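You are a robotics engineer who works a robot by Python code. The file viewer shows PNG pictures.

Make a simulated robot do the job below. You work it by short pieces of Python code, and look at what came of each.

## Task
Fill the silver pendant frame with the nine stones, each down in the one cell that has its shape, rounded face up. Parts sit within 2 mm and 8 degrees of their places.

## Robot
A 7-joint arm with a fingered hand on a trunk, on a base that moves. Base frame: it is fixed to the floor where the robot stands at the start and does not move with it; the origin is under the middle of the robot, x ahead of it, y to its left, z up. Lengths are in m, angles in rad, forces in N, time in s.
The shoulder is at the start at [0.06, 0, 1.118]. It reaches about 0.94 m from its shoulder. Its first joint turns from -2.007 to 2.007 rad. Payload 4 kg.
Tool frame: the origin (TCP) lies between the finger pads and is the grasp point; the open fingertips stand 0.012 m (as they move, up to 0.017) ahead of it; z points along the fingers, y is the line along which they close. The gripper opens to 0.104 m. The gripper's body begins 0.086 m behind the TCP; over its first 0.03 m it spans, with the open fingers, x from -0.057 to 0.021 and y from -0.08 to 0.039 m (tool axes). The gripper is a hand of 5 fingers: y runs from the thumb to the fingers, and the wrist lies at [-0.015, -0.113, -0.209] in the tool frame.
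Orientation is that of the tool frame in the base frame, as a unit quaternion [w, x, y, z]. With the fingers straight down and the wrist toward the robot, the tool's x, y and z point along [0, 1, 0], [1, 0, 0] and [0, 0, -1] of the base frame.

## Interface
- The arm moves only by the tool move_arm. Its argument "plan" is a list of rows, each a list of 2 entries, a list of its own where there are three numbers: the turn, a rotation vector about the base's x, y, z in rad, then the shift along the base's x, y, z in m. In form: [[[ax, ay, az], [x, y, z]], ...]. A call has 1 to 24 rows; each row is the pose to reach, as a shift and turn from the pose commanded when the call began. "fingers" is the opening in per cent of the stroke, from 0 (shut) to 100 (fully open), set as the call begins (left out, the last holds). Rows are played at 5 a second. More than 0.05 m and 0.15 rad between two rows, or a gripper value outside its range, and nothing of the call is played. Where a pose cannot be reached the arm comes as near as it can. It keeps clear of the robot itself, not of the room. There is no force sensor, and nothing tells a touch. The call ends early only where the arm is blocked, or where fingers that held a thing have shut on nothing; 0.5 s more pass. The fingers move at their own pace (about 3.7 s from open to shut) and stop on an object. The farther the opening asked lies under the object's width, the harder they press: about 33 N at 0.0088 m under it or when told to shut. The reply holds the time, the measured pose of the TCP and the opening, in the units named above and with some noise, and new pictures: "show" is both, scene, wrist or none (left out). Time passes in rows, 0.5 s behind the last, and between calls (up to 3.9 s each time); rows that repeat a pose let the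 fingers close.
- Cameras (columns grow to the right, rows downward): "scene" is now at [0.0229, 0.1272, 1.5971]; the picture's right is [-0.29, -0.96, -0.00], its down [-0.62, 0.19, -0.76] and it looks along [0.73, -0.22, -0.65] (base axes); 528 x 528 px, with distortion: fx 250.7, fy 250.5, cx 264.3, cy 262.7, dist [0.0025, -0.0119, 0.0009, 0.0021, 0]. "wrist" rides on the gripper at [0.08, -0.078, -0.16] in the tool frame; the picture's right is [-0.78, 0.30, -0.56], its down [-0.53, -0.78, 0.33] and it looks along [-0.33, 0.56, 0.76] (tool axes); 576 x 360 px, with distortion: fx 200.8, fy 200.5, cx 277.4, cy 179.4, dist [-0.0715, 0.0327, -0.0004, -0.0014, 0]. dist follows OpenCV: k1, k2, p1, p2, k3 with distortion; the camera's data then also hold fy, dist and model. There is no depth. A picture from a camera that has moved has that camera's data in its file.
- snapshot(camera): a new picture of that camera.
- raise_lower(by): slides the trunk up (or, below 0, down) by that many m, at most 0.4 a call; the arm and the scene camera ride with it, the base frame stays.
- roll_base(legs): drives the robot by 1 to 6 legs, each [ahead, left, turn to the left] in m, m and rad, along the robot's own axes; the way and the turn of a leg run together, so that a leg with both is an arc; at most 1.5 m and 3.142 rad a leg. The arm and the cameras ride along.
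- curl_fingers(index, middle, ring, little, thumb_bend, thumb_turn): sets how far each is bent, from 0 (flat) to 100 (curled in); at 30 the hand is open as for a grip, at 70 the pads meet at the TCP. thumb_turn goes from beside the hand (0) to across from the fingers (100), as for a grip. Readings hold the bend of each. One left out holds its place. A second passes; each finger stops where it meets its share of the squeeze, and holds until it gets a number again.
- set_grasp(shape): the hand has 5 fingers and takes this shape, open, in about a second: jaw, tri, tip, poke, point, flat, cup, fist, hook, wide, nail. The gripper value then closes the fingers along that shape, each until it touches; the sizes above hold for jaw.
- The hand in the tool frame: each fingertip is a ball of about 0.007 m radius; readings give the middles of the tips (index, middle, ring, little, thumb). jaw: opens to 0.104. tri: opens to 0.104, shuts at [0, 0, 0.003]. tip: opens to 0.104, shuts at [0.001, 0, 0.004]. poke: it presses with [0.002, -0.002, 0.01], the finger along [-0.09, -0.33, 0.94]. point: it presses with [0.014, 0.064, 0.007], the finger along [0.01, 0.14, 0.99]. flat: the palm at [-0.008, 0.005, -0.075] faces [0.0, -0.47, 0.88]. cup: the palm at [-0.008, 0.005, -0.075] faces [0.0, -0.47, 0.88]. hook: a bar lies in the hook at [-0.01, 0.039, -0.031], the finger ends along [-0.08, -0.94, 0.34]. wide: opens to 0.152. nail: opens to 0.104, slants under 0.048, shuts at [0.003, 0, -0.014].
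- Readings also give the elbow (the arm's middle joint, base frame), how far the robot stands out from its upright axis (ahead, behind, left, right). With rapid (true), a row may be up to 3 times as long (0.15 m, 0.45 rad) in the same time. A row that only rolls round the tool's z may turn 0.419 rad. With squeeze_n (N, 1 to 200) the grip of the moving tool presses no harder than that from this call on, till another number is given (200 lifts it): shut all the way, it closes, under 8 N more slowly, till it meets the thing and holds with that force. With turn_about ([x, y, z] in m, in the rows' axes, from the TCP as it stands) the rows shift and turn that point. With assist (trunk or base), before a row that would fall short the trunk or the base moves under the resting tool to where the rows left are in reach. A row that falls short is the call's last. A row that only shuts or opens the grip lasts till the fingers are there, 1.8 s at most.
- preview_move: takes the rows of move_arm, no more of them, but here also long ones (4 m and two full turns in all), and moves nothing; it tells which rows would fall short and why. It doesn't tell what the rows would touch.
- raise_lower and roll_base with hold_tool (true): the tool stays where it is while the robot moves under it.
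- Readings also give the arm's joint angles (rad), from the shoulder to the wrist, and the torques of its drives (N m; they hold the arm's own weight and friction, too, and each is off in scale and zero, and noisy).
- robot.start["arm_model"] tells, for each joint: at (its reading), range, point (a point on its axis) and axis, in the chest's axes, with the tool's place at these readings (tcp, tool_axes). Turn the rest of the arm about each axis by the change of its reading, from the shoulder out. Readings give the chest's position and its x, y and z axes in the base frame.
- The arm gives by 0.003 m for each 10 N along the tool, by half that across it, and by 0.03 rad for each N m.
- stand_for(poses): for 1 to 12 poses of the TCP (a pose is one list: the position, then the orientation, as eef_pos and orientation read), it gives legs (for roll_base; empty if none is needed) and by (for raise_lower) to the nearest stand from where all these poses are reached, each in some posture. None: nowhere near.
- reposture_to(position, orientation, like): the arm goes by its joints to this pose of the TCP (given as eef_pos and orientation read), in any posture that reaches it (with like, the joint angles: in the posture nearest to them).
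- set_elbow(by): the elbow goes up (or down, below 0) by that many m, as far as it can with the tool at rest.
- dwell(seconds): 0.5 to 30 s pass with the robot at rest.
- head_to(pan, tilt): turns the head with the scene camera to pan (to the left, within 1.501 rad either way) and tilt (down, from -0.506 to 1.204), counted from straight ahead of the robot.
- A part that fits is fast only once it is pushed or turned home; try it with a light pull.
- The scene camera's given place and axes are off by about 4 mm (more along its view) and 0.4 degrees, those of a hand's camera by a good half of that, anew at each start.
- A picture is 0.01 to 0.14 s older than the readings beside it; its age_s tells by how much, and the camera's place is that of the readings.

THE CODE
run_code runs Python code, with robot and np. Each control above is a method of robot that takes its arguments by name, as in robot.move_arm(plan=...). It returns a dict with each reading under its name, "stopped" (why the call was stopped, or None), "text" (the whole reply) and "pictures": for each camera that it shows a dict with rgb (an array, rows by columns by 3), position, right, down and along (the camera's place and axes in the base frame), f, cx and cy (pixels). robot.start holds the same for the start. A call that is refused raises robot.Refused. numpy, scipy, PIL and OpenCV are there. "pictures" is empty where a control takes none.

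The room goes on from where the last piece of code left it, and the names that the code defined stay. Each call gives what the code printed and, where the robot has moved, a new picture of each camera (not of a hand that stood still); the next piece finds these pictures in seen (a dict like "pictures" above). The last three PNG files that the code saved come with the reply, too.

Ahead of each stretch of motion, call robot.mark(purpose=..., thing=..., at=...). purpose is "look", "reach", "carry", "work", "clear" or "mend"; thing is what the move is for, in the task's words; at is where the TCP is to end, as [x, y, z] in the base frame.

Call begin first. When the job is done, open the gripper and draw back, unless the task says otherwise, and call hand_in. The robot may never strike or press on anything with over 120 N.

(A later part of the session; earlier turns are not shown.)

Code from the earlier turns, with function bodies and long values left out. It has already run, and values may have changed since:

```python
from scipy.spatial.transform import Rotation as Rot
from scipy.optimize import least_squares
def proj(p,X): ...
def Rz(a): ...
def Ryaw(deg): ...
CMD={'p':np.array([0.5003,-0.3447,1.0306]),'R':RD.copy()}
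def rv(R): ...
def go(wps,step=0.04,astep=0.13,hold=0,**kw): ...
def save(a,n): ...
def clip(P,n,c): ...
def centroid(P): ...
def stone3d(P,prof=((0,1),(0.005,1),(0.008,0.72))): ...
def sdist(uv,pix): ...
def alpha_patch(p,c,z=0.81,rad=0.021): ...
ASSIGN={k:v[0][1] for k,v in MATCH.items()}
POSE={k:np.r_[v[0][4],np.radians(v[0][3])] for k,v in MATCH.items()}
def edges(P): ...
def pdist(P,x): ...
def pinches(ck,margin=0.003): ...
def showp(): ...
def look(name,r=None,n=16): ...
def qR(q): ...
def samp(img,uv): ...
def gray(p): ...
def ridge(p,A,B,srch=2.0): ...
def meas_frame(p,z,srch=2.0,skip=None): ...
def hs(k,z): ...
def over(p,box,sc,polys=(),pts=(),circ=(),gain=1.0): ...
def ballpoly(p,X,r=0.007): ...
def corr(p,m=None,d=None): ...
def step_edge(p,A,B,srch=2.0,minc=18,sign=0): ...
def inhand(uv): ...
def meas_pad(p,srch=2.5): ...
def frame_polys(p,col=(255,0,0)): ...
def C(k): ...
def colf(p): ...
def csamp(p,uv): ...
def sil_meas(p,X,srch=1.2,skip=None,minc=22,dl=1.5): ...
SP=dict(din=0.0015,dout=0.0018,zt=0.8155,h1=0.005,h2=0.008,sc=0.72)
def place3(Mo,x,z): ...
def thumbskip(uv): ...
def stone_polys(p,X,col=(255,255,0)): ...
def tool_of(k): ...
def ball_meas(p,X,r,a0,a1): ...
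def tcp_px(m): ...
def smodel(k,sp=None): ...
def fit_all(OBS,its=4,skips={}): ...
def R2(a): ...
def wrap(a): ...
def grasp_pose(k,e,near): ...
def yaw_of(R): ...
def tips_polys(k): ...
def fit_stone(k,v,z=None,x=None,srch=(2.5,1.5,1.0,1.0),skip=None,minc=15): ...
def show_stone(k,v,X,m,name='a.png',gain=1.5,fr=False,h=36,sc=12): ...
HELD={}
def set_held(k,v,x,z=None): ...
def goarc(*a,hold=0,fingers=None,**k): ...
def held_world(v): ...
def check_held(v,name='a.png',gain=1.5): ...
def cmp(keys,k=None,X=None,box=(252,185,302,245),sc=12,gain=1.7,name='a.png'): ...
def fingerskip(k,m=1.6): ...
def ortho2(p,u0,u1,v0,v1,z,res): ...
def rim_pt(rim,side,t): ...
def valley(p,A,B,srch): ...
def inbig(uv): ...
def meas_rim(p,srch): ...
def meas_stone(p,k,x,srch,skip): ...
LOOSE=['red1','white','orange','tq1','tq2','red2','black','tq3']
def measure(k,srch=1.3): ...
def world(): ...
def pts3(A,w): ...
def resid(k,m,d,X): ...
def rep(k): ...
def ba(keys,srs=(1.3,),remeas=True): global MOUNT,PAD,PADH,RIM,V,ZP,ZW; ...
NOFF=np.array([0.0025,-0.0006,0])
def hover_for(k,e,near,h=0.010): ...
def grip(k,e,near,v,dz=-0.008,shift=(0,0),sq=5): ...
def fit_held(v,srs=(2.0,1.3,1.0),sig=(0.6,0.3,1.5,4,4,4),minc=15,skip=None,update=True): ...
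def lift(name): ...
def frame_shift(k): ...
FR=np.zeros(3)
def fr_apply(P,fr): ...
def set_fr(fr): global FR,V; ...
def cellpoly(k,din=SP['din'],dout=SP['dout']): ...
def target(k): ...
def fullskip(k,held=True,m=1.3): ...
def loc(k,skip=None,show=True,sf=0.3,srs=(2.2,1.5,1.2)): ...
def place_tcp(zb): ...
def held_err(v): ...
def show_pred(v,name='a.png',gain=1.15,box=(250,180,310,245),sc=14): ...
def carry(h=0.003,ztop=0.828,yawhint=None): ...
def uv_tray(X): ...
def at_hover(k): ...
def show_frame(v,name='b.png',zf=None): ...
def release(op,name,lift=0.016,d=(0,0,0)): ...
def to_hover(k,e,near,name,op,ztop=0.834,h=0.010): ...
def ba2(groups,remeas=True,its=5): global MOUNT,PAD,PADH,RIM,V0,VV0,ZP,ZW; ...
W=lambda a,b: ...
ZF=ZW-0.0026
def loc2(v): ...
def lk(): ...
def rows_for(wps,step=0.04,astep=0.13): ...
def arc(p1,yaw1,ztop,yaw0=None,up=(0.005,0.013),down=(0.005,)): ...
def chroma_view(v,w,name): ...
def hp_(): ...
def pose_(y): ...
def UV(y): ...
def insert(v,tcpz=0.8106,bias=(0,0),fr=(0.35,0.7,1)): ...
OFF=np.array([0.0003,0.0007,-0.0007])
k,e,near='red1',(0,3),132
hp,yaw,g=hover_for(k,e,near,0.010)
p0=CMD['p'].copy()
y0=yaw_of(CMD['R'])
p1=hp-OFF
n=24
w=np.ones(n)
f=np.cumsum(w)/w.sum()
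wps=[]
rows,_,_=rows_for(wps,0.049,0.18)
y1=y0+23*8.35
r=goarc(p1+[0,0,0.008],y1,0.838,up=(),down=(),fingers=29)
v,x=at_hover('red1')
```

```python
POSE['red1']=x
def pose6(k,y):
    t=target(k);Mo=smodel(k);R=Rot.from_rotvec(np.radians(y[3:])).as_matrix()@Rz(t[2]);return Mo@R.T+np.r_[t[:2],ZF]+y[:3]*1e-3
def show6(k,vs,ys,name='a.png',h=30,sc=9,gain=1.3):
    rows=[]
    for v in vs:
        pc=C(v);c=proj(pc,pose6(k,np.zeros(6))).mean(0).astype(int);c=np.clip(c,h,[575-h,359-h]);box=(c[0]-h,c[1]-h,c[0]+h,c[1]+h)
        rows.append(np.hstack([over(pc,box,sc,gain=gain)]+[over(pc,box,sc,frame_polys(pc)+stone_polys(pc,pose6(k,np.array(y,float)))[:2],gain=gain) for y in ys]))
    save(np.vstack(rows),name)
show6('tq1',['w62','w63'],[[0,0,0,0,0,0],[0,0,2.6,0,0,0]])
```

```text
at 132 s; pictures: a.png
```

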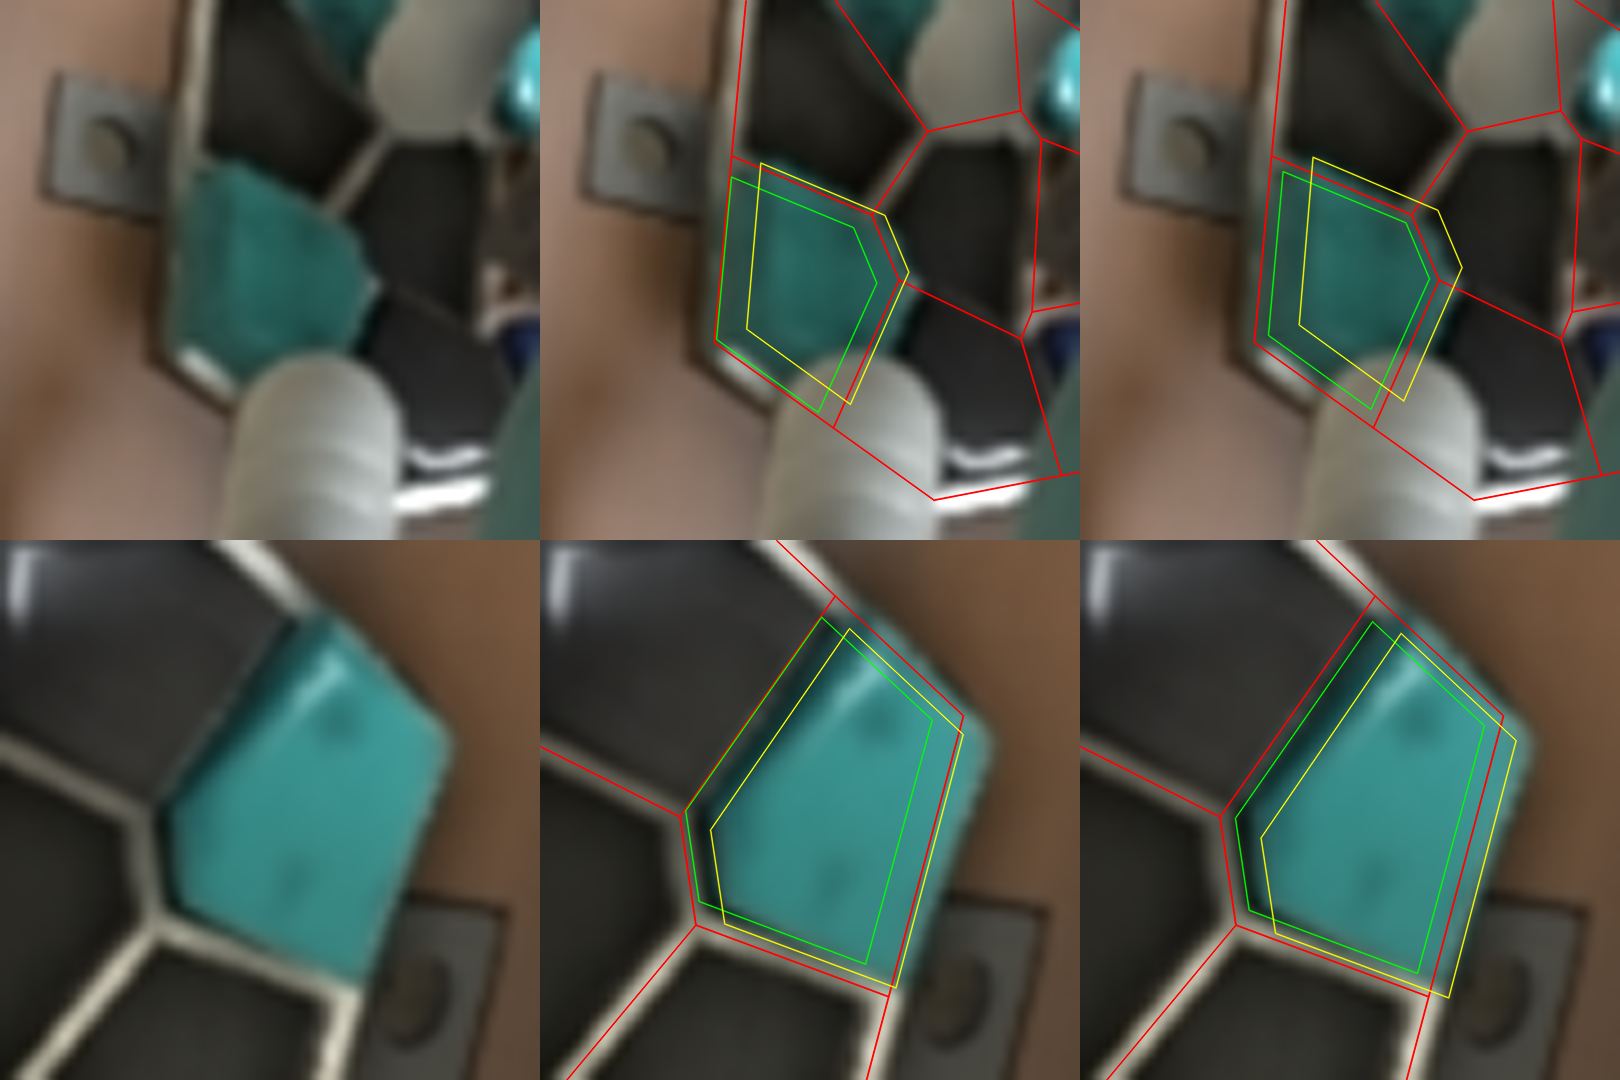

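```python
pc=C('w63');a=over(pc,(205,285,260,355),14,gain=1.3);pc2=C('w62');b=over(pc2,(243,185,298,255),14,gain=2.0)
save(np.hstack([a,b]),'a.png')
def fit6(k,vs,y0=None,sig=(1,1,3,8,8,4),srs=(3,2,1.3,1.0),minc=18,skips={}):
    y=np.zeros(6) if y0 is None else np.array(y0,float)
    for sr in srs:
        ms={v:sil_meas(C(v),pose6(k,y),sr,skips.get(v) or fingerskip(v),minc) for v in vs}
        R=least_squares(lambda y:np.concatenate([sdist(proj(C(v),pose6(k,y)),ms[v])/.3 for v in vs]+[y/np.array(sig)]),y,loss='soft_l1');y=R.x
    e=R.fun[:-6]*.3;X=pose6(k,y);n=len(X)//3
    print(k,y.round(2),[len(m) for m in ms.values()],'mean %.2f sd %.2f'%(e.mean(),e.std()),'base z',((X[:n,2]-ZF)*1e3).round(1));return y,ms
y,ms=fit6('tq1',['w62','w63'])
show6('tq1',['w62','w63'],[[0]*6,y],name='b.png')
print(cellpoly('A'),C('w63')['position'])
```

```text
tq1 [ 0.72  1.15  2.14  2.04  2.14 -5.54] [33, 65] mean 0.28 sd 0.54 base z [2.2 1.4 2.  2.4 2.8]
[[ 0.7639 -0.0948]
 [ 0.7685 -0.1125]
 [ 0.752  -0.1143]
 [ 0.747  -0.1096]
 [ 0.7495 -0.0926]] [ 0.6746 -0.1024  0.9892]
at 132 s; pictures: a.png, b.png
```

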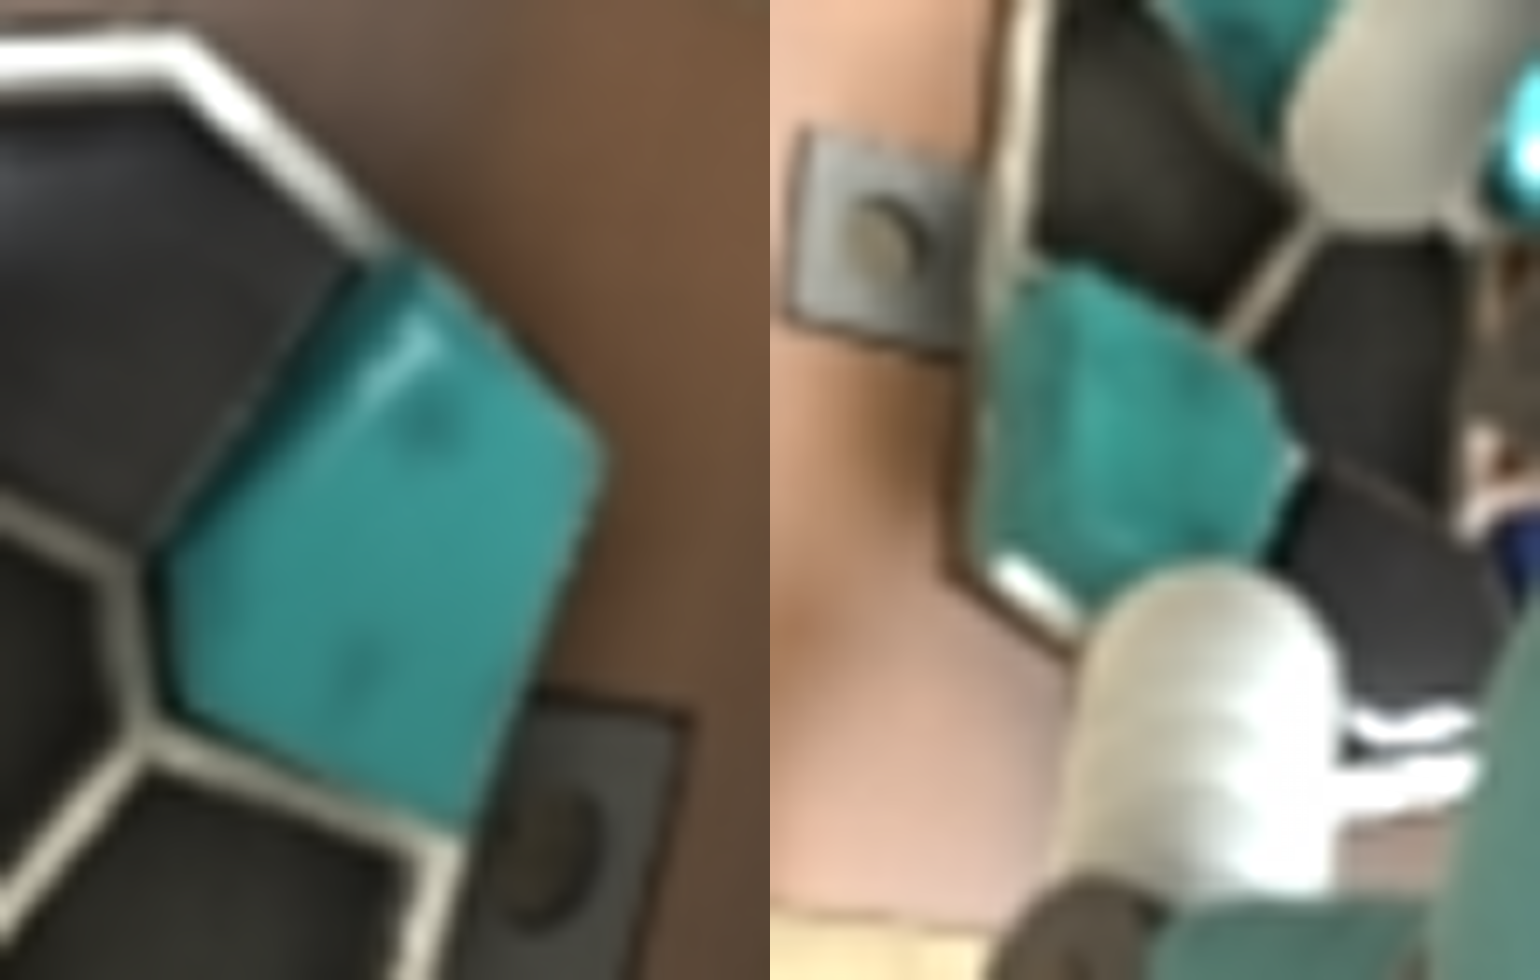

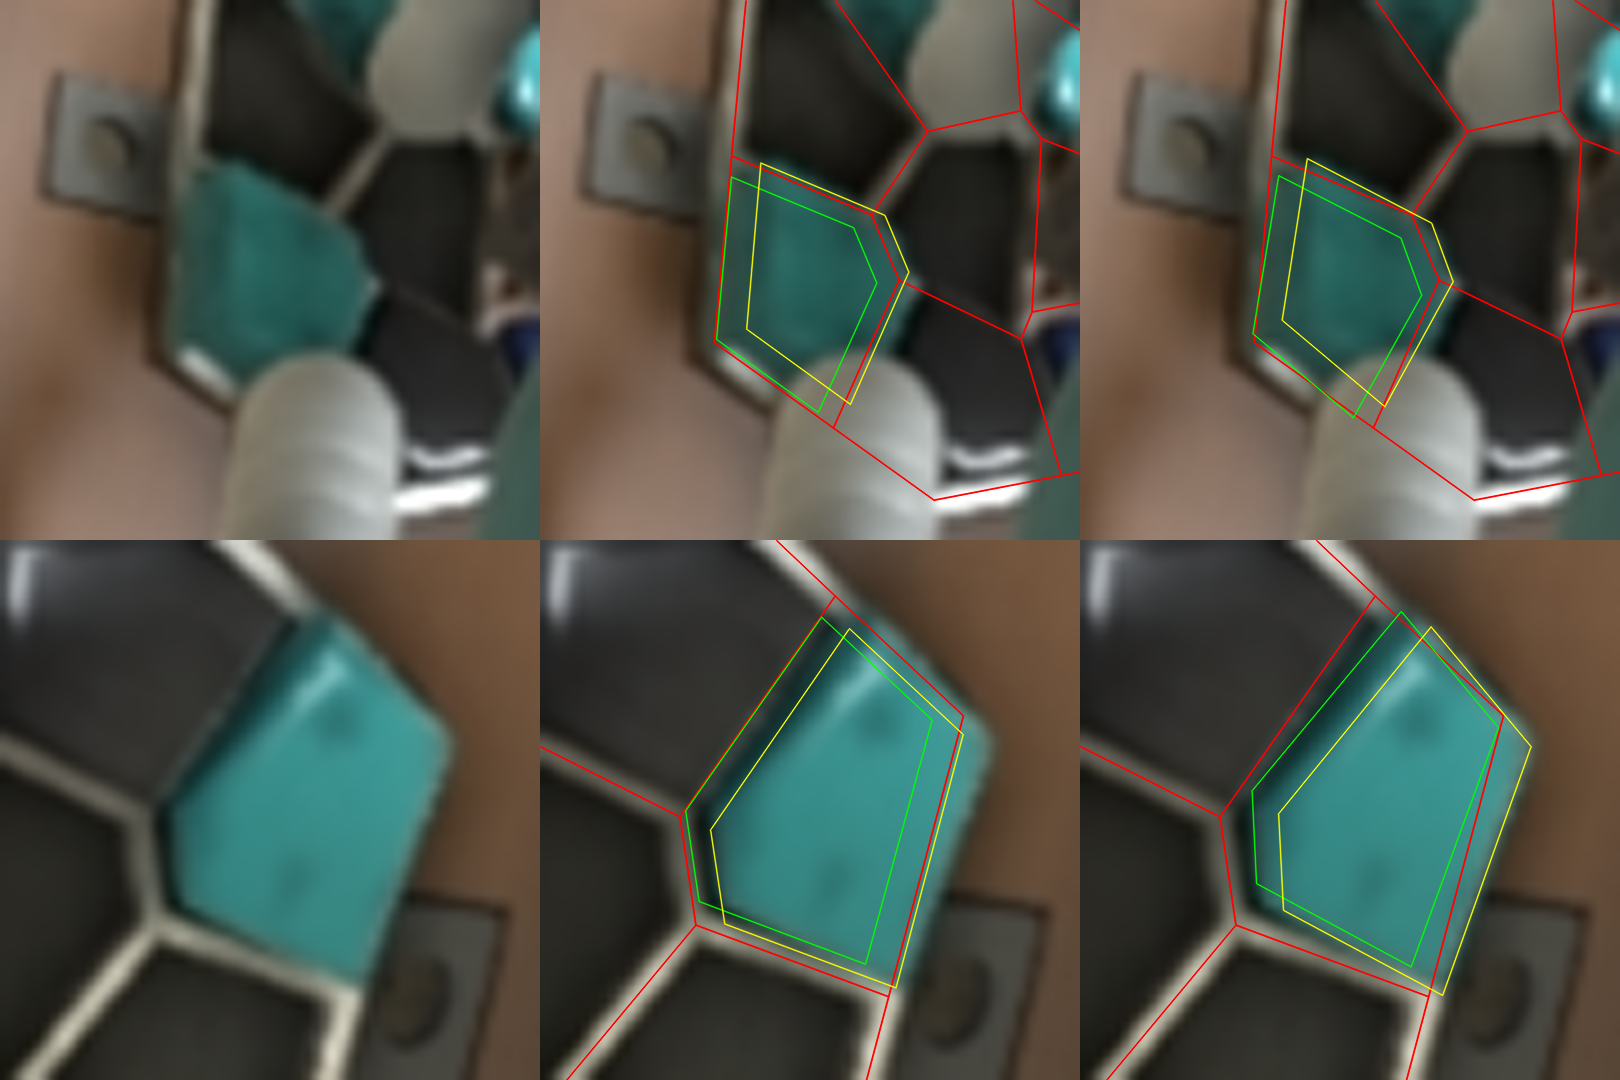

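```python
def chan(pc,f):
    q=dict(pc);im=f(pc['rgb'].astype(float));q['rgb']=np.repeat(np.clip(im,0,255)[...,None],3,2);return q
Y=lambda im:(im@[.299,.587,.114]-50)*2.4
Cr=lambda im:128+(im[...,1]-im[...,0])*1.3
out=[]
for v_,box in (('w63',(208,292,256,350)),('w62',(246,190,294,248))):
    pc=C(v_);pl=frame_polys(pc)+stone_polys(pc,pose6('tq1',np.zeros(6)))[1:2]
    f1=Y if v_=='w63' else (lambda im:(im@[.299,.587,.114]-20)*3.4)
    out.append(np.hstack([over(chan(pc,f1),box,10,gain=1),over(chan(pc,f1),box,10,pl,gain=1),over(chan(pc,Cr),box,10,pl,gain=1)]))
save(np.vstack(out),'a.png')
```

```text
at 132 s; pictures: a.png
```

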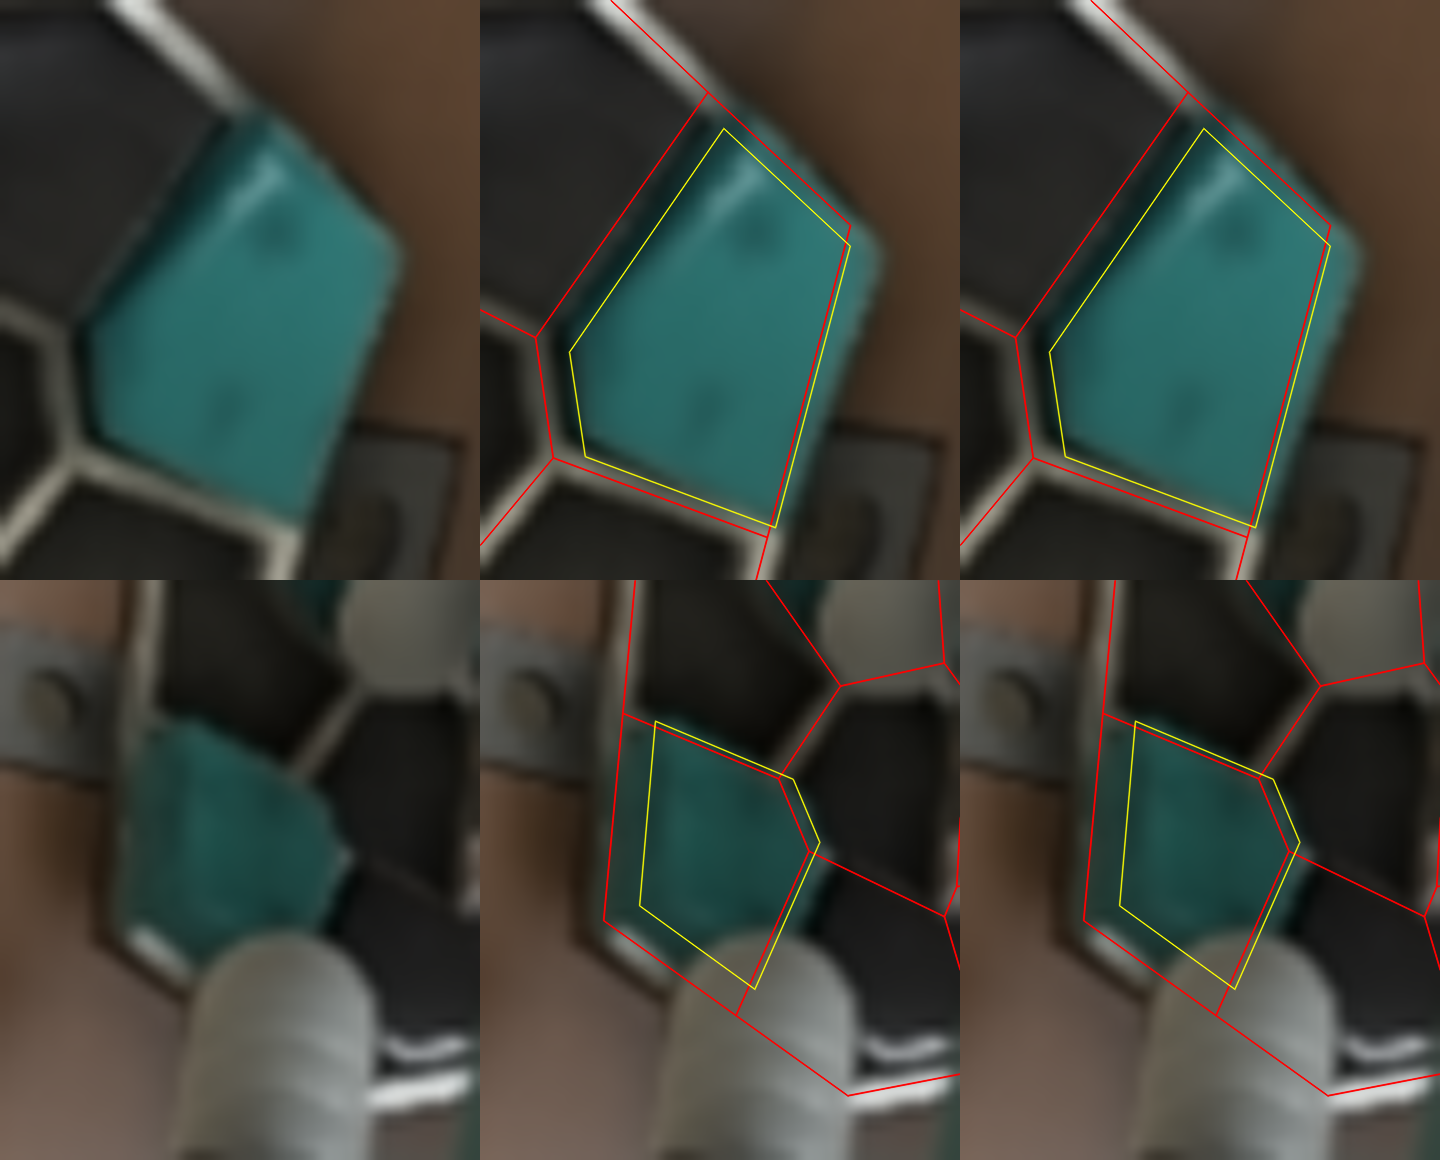

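```python
def chan(pc,f):
    q=dict(pc);im=f(pc['img'].astype(float));q['img']=np.repeat(np.clip(im,0,255)[...,None],3,2);return q
out=[]
for v_,box in (('w63',(208,292,256,350)),('w62',(246,190,294,248))):
    pc=C(v_);pl=frame_polys(pc)+stone_polys(pc,pose6('tq1',np.zeros(6)))[1:2]
    f1=Y if v_=='w63' else (lambda im:(im@[.299,.587,.114]-20)*3.4)
    f2=(lambda im:128+(im[...,1]-im[...,0])*(1.6 if v_=='w63' else 2.4))
    out.append(np.hstack([over(chan(pc,f1),box,10,gain=1),over(chan(pc,lambda im:im[...,0]*3-60),box,10,gain=1),over(chan(pc,f2),box,10,pl,gain=1)]))
save(np.vstack(out),'a.png')
```

```text
at 132 s; pictures: a.png
```

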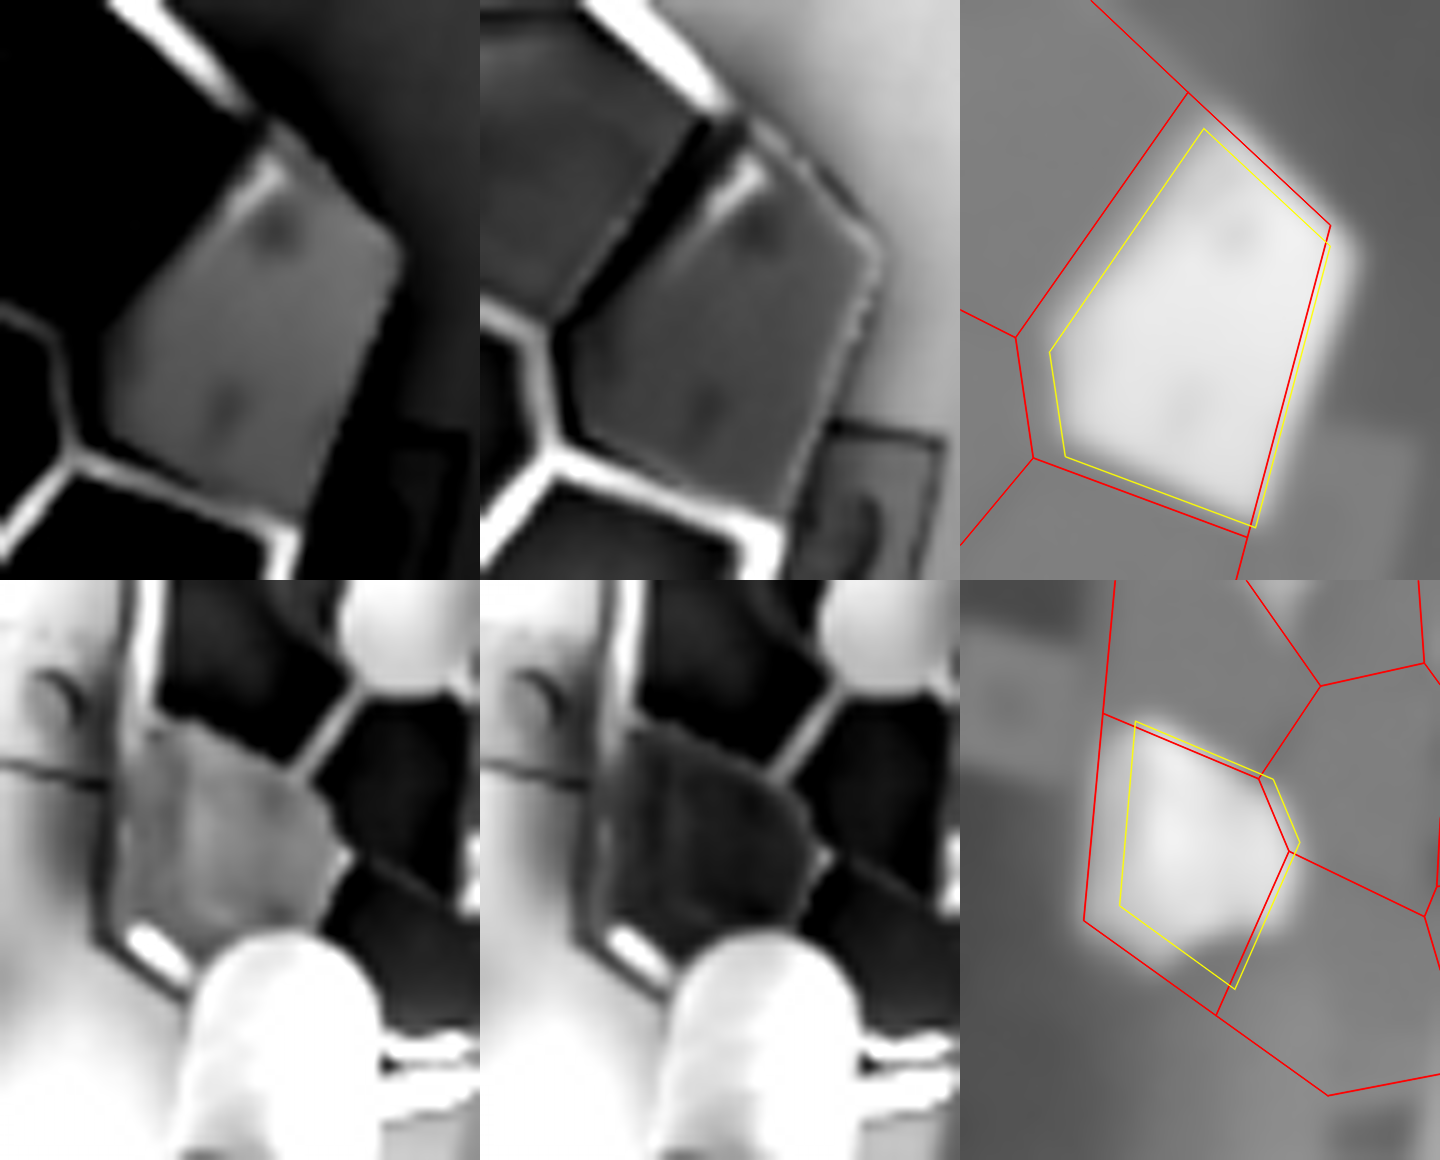

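```python
def freefit(k,vs,x0=None):
    P0=cellpoly(ASSIGN[k]);c0=centroid(P0);n=len(P0);x=np.array(POSE[k] if x0 is None else x0)
    def M(y):
        P=P0+y[:2*n].reshape(n,2)*1e-3;c=centroid(P);h1=SP['h1']+y[2*n]*1e-3;s1=1+y[2*n+1]*.01
        return np.vstack([np.c_[(P-c)*sc+c-c0,np.full(n,h)] for h,sc in ((0,1),(h1,s1),(h1+0.0015,.74))])
    y=np.zeros(2*n+2)
    for sr in (1.8,1.2,1.0):
        ms={v_:sil_meas(C(v_),place3(M(y),x,SP['zt']),sr,fingerskip(v_),18) for v_ in vs};cs={v_:C(v_) for v_ in vs}
        R=least_squares(lambda y:np.concatenate([sdist(proj(cs[v_],place3(M(y),x,SP['zt'])),ms[v_])/.2 for v_ in vs]+[y/3]),y,loss='soft_l1');y=R.x
    e=R.fun[:-len(y)]*.2;print(k,'sd %.2f'%e.std(),'dh,ds',y[2*n:].round(2));P=P0+y[:2*n].reshape(n,2)*1e-3
    # best rigid placement in the cell (wall centre lines)
    W=cellpoly(ASSIGN[k],0,0)
    def gaps(z):
        Q=(P-c0)@R2(np.radians(z[2])).T+c0+z[:2]*1e-3;out=[]
        for i in range(n):
            a,b=P0[i],P0[(i+1)%n];t=(b-a)/np.linalg.norm(b-a);nn=np.array([t[1],-t[0]]);nn*=np.sign(nn@(a-c0));out+=[(Q[i]-a)@nn*1e3,(Q[(i+1)%n]-a)@nn*1e3]
        return np.array(out)
    z=least_squares(gaps,np.zeros(3)).x;print(' rigid',z.round(2),'edge excess over model (mm)',gaps(z).reshape(n,2).round(2).tolist());return P,z
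freefit('tq1',['w13','w18','w20','w21','w23','w25','w29','w37','w38','w44','w46'])
freefit('red1',['w8','w13','w26','w27','w29','w38','w44','w47','w49','w50','w63']);
```

```text
tq1 sd 0.22 dh,ds [ 0.46 -0.96]
 rigid [-0.36  0.35 -0.45] edge excess over model (mm) [[0.05, -0.03], [-0.0, 0.02], [-0.09, 0.31], [0.03, -0.13], [0.02, 0.18]]
red1 sd 0.23 dh,ds [-0.01  0.45]
 rigid [0.05 0.13 0.91] edge excess over model (mm) [[-0.07, -0.1], [-0.01, -0.02], [0.04, 0.0], [-0.21, -0.02], [0.08, 0.05]]
at 132 s; pictures: none, as the robot has not moved
```

```python
k='red1';v='w63'
pos,yaw,g=grasp_pose(k,(0,3),132);Rg=Ryaw(yaw);off=np.array([-0.0006,-0.0004,-0.0004])
tg=np.r_[pos,SP['zt']-0.0072]-Rg@NOFF-off;p0=CMD['p'].copy();y0=yaw_of(CMD['R'])
wps=[(np.r_[(p0+(tg-p0)*t)[:2],z],Ryaw(y0+(yaw-y0)*t)) for t,z in ((.15,.8305),(.39,.8285),(.63,.8255),(.86,.822),(1,.818))]+[(tg+[0,0,0.008],Rg),(tg+[0,0,0.003],Rg),(tg,Rg)]
if k in LOOSE:LOOSE.remove(k)
r=go(wps,astep=0.149);print(r['fingertips'],r['joint torques'])
v=lk();x,m=fit_stone(k,v);show_stone(k,v,place3(smodel(k),x,SP['zt']),m,gain=1.3);show_frame(v)
tp,Rt=tool_of(v);POSE[k]=x;print('grasp centre in tool',Rt.T@(np.r_[grasp_pose(k,(0,3),132)[0],tp[2]]-tp))
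```

```text
{'stopped': None, 'time': 133.7, 'eef_pos': [0.7432, -0.0141, 0.8063], 'orientation': [-0.001, -0.362, 0.932, 0.001], 'width': 0.0289, 'bend': [70.0, 93.0, 95.0, 96.0, 50.0, 100.0], 'joint angles': [0.267, 1.279, 0.335, 0.962, 0.103, 1.415, -2.44], 'chest position': [0.1628, -0.0199, 1.1174]}
[[0.0015, 0.0222, -0.0136], [-0.0081, -0.0046, -0.0468], [-0.0242, -0.0072, -0.0556], [-0.0365, -0.0086, -0.0611], [0.0021, -0.0232, -0.0154]] [-1.3, -19.3, 2.45, -5.9, 0.43, 0.46, -0.02]
w64 F30:0.28 P11:0.23 R9:0.11 S0:0.00 dv [-0.6 -1.4 -1.   2.2  2.5  0.3] frame [-0.61 -0.13 -0.14] 
   tcp [ 0.7419 -0.0137  0.8047] act-cmd [-0.98  0.43 -1.29] [ 4.5  4.4 -1.3]
red1 w64 n 41 mean 0.21 sd 0.34 [ 0.7433 -0.0122] rot 132.5
grasp centre in tool [ 0.0029 -0.0011 -0.    ]
at 134 s; pictures: scene, wrist, a.png, b.png
```

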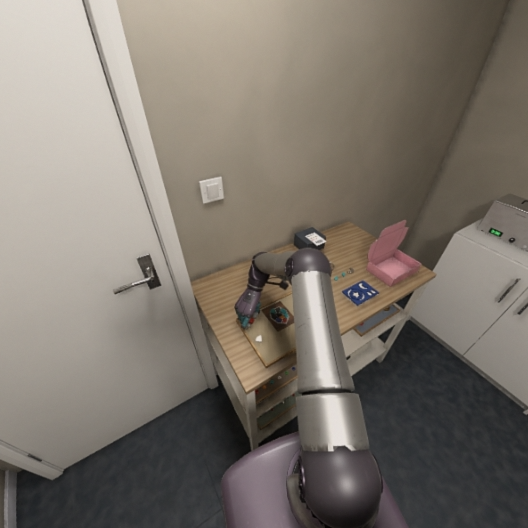

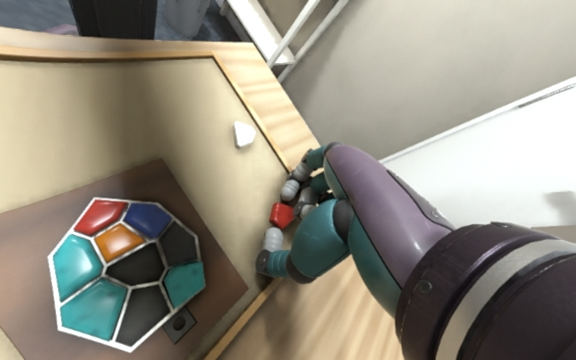

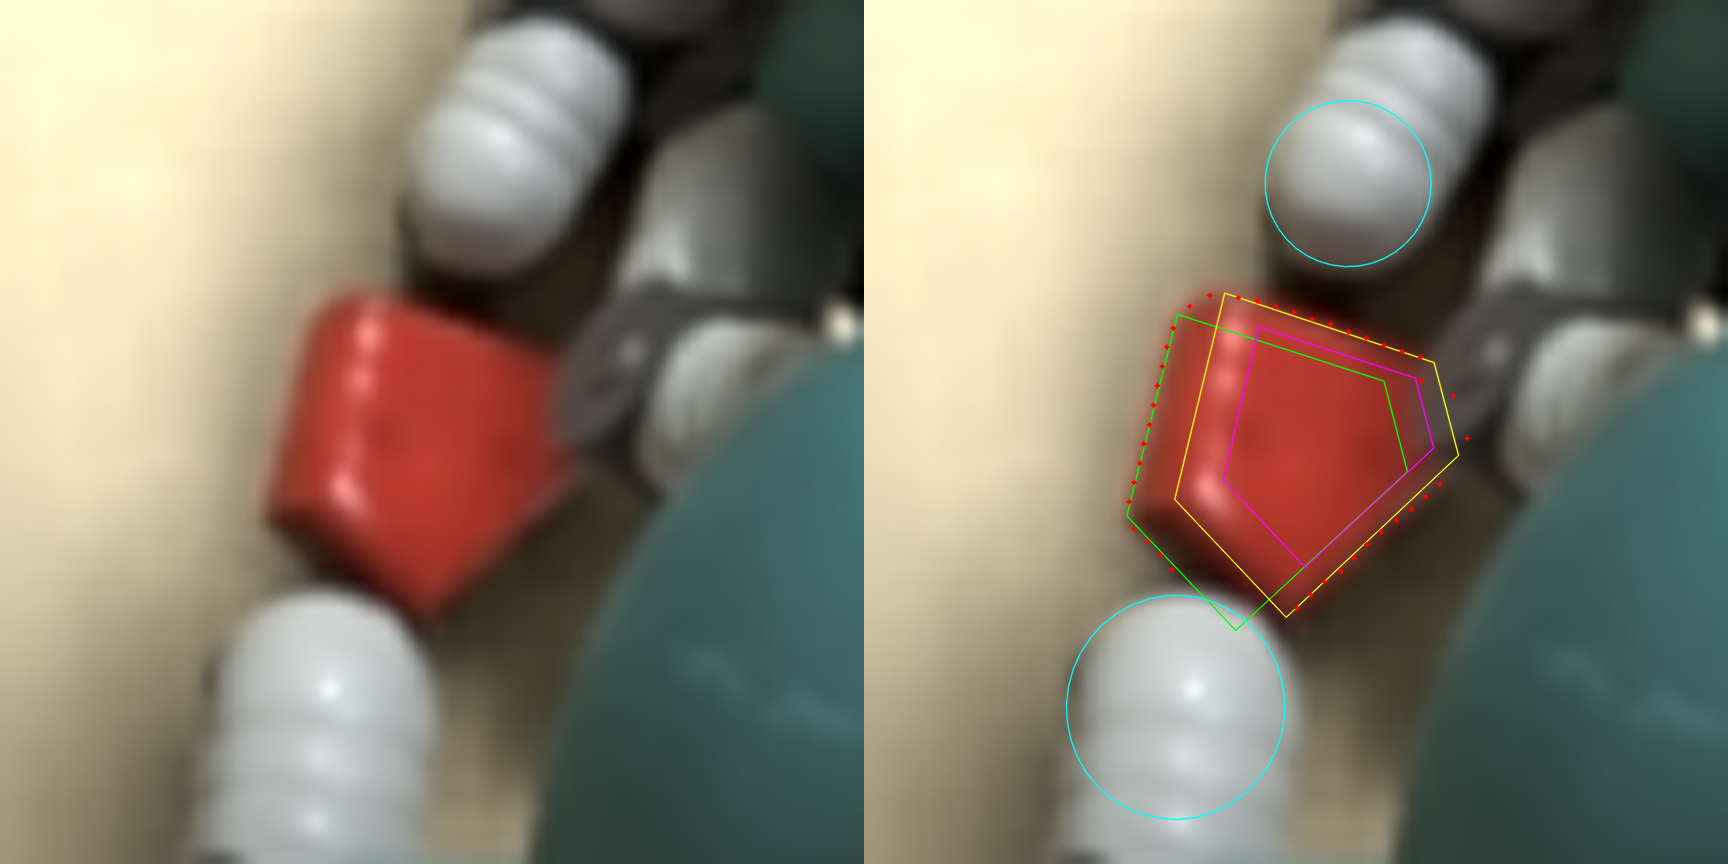

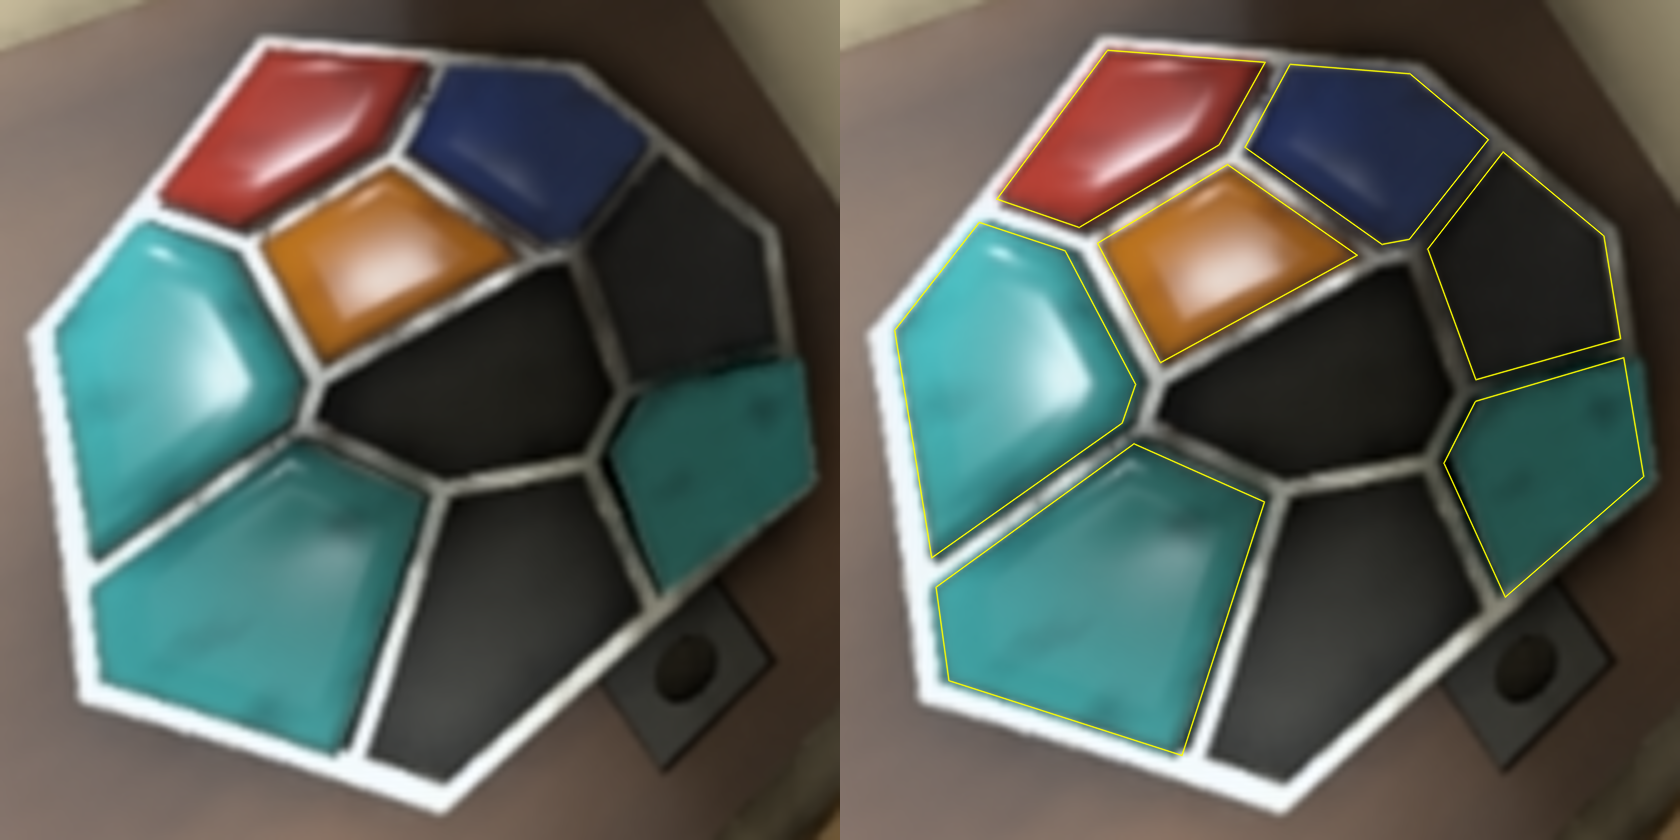

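```python
FR_good=np.array([-0.2,0.2,-0.5]);set_fr(FR_good.copy())
r=go([(CMD['p'],CMD['R'])],fingers=0,squeeze_n=5);print(r['fingertips'],r['joint torques'])
v=lk();x,m=fit_stone(k,v);set_held(k,v,x);show_stone(k,v,place3(smodel(k),x,SP['zt']),m,gain=1.3);print(HELD,FR)
```

```text
{'stopped': None, 'time': 135.1, 'eef_pos': [0.7434, -0.0143, 0.8065], 'orientation': [-0.001, -0.362, 0.932, 0.001], 'width': 0.0163, 'bend': [73.0, 97.0, 99.0, 99.0, 50.0, 100.0], 'joint angles': [0.267, 1.279, 0.335, 0.962, 0.103, 1.415, -2.44], 'chest position': [0.1628, -0.02, 1.1174]}
[[0.0033, 0.015, -0.0134], [-0.0082, -0.0038, -0.0533], [-0.0242, -0.0069, -0.0615], [-0.0358, -0.0075, -0.0657], [0.0027, -0.0185, -0.015]] [-1.64, -19.34, 2.57, -5.79, 0.49, 0.64, -0.02]
w65 F30:0.29 P11:0.22 R9:0.10 S0:0.00 dv [-0.5 -1.3 -1.   1.5  2.8  0.3] frame [-0.57 -0.13 -0.13] 
   tcp [ 0.7422 -0.0139  0.8049] act-cmd [-0.71  0.23 -1.14] [ 4.   4.1 -2.1]
red1 w65 n 29 mean -0.01 sd 0.40 [ 0.7436 -0.0124] rot 131.1
held at [-2.0262  0.1988 -7.9423]
{'k': 'red1', 'p': array([-0.002 ,  0.0002, -0.0079]), 'R': array([[-0.0251,  0.9997,  0.0003],
       [ 0.9997,  0.0251,  0.0057],
       [ 0.0057,  0.0004, -1.    ]]), 'v': 'w65', 'p0': array([ 0.0011,  0.0003, -0.0068]), 'R0': array([[ 0.9988, -0.049 ,  0.0005],
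       [-0.049 , -0.9988,  0.007 ],
       [ 0.0001, -0.007 , -1.    ]])} [-0.5745 -0.1332 -0.1251]
at 135 s; pictures: scene, wrist, a.png
```

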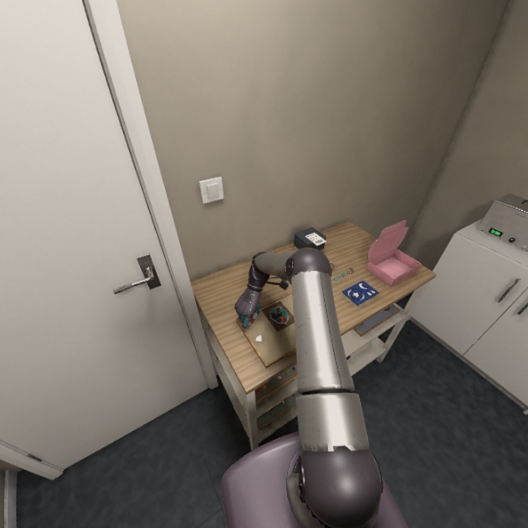

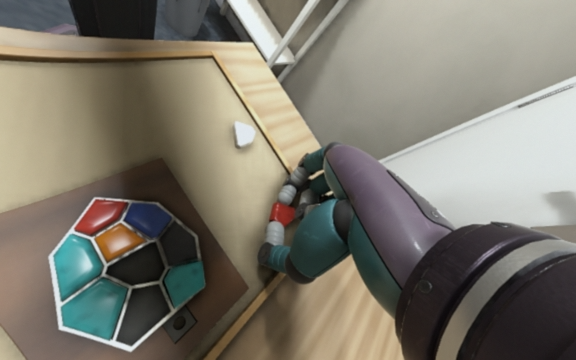

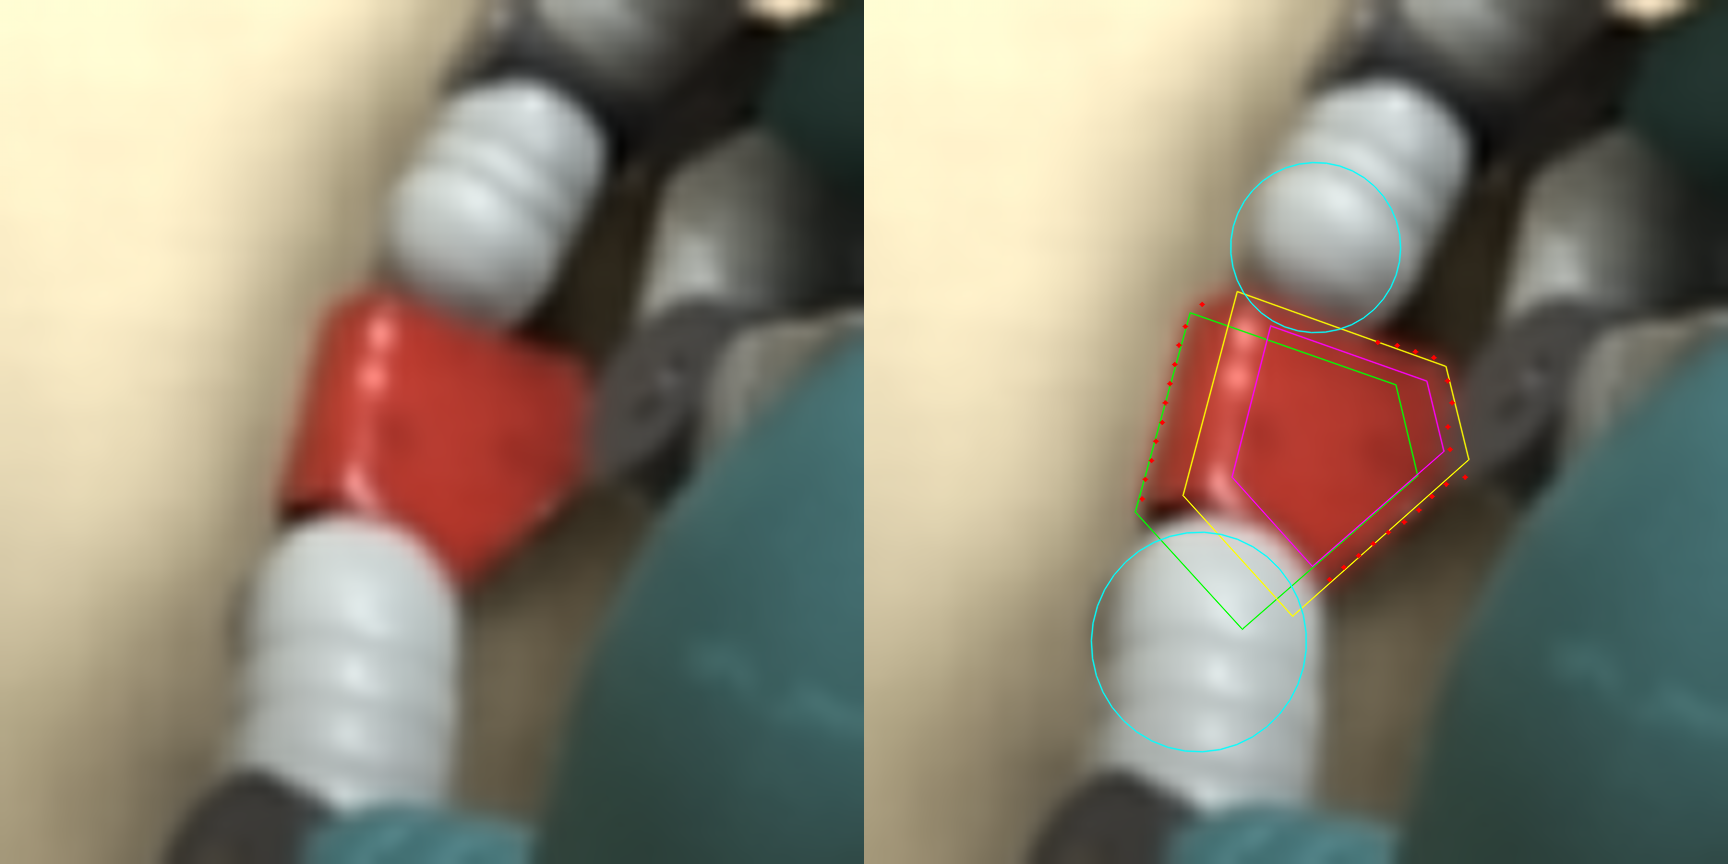

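```python
v=lift('large red stone')
```

```text
{'stopped': None, 'time': 136.2, 'eef_pos': [0.7412, -0.0147, 0.8258], 'orientation': [0.0, -0.362, 0.932, 0.002], 'width': 0.0158, 'bend': [73.0, 100.0, 100.0, 100.0, 50.0, 100.0], 'joint angles': [0.272, 1.237, 0.34, 0.984, 0.106, 1.433, -2.429], 'chest position': [0.1627, -0.02, 1.1174]}
[[0.0033, 0.015, -0.0134], [-0.0077, -0.0038, -0.0564], [-0.0247, -0.0066, -0.0651], [-0.0378, -0.0057, -0.0687], [0.0027, -0.0185, -0.015]] [-1.44, -20.0, 2.96, -5.93, 0.57, 0.69, 0.04]
w66 F31:0.28 P13:0.16 R14:0.13 S0:0.00 dv [ 0.5 -0.5 -1.   0.9  1.8 -0.1] frame [-0.41 -0.3  -0.05] 
   tcp [ 0.7418 -0.0144  0.8247] act-cmd [-1.07 -0.27 -1.26] [ 1.9  2.7 -1.9]
in-grip change [-0.01 -0.04 -0.07  0.67  0.38 -0.09] n 29 mean 0.04 sd 0.23
at 136 s; pictures: scene, wrist, a.png, b.png
```

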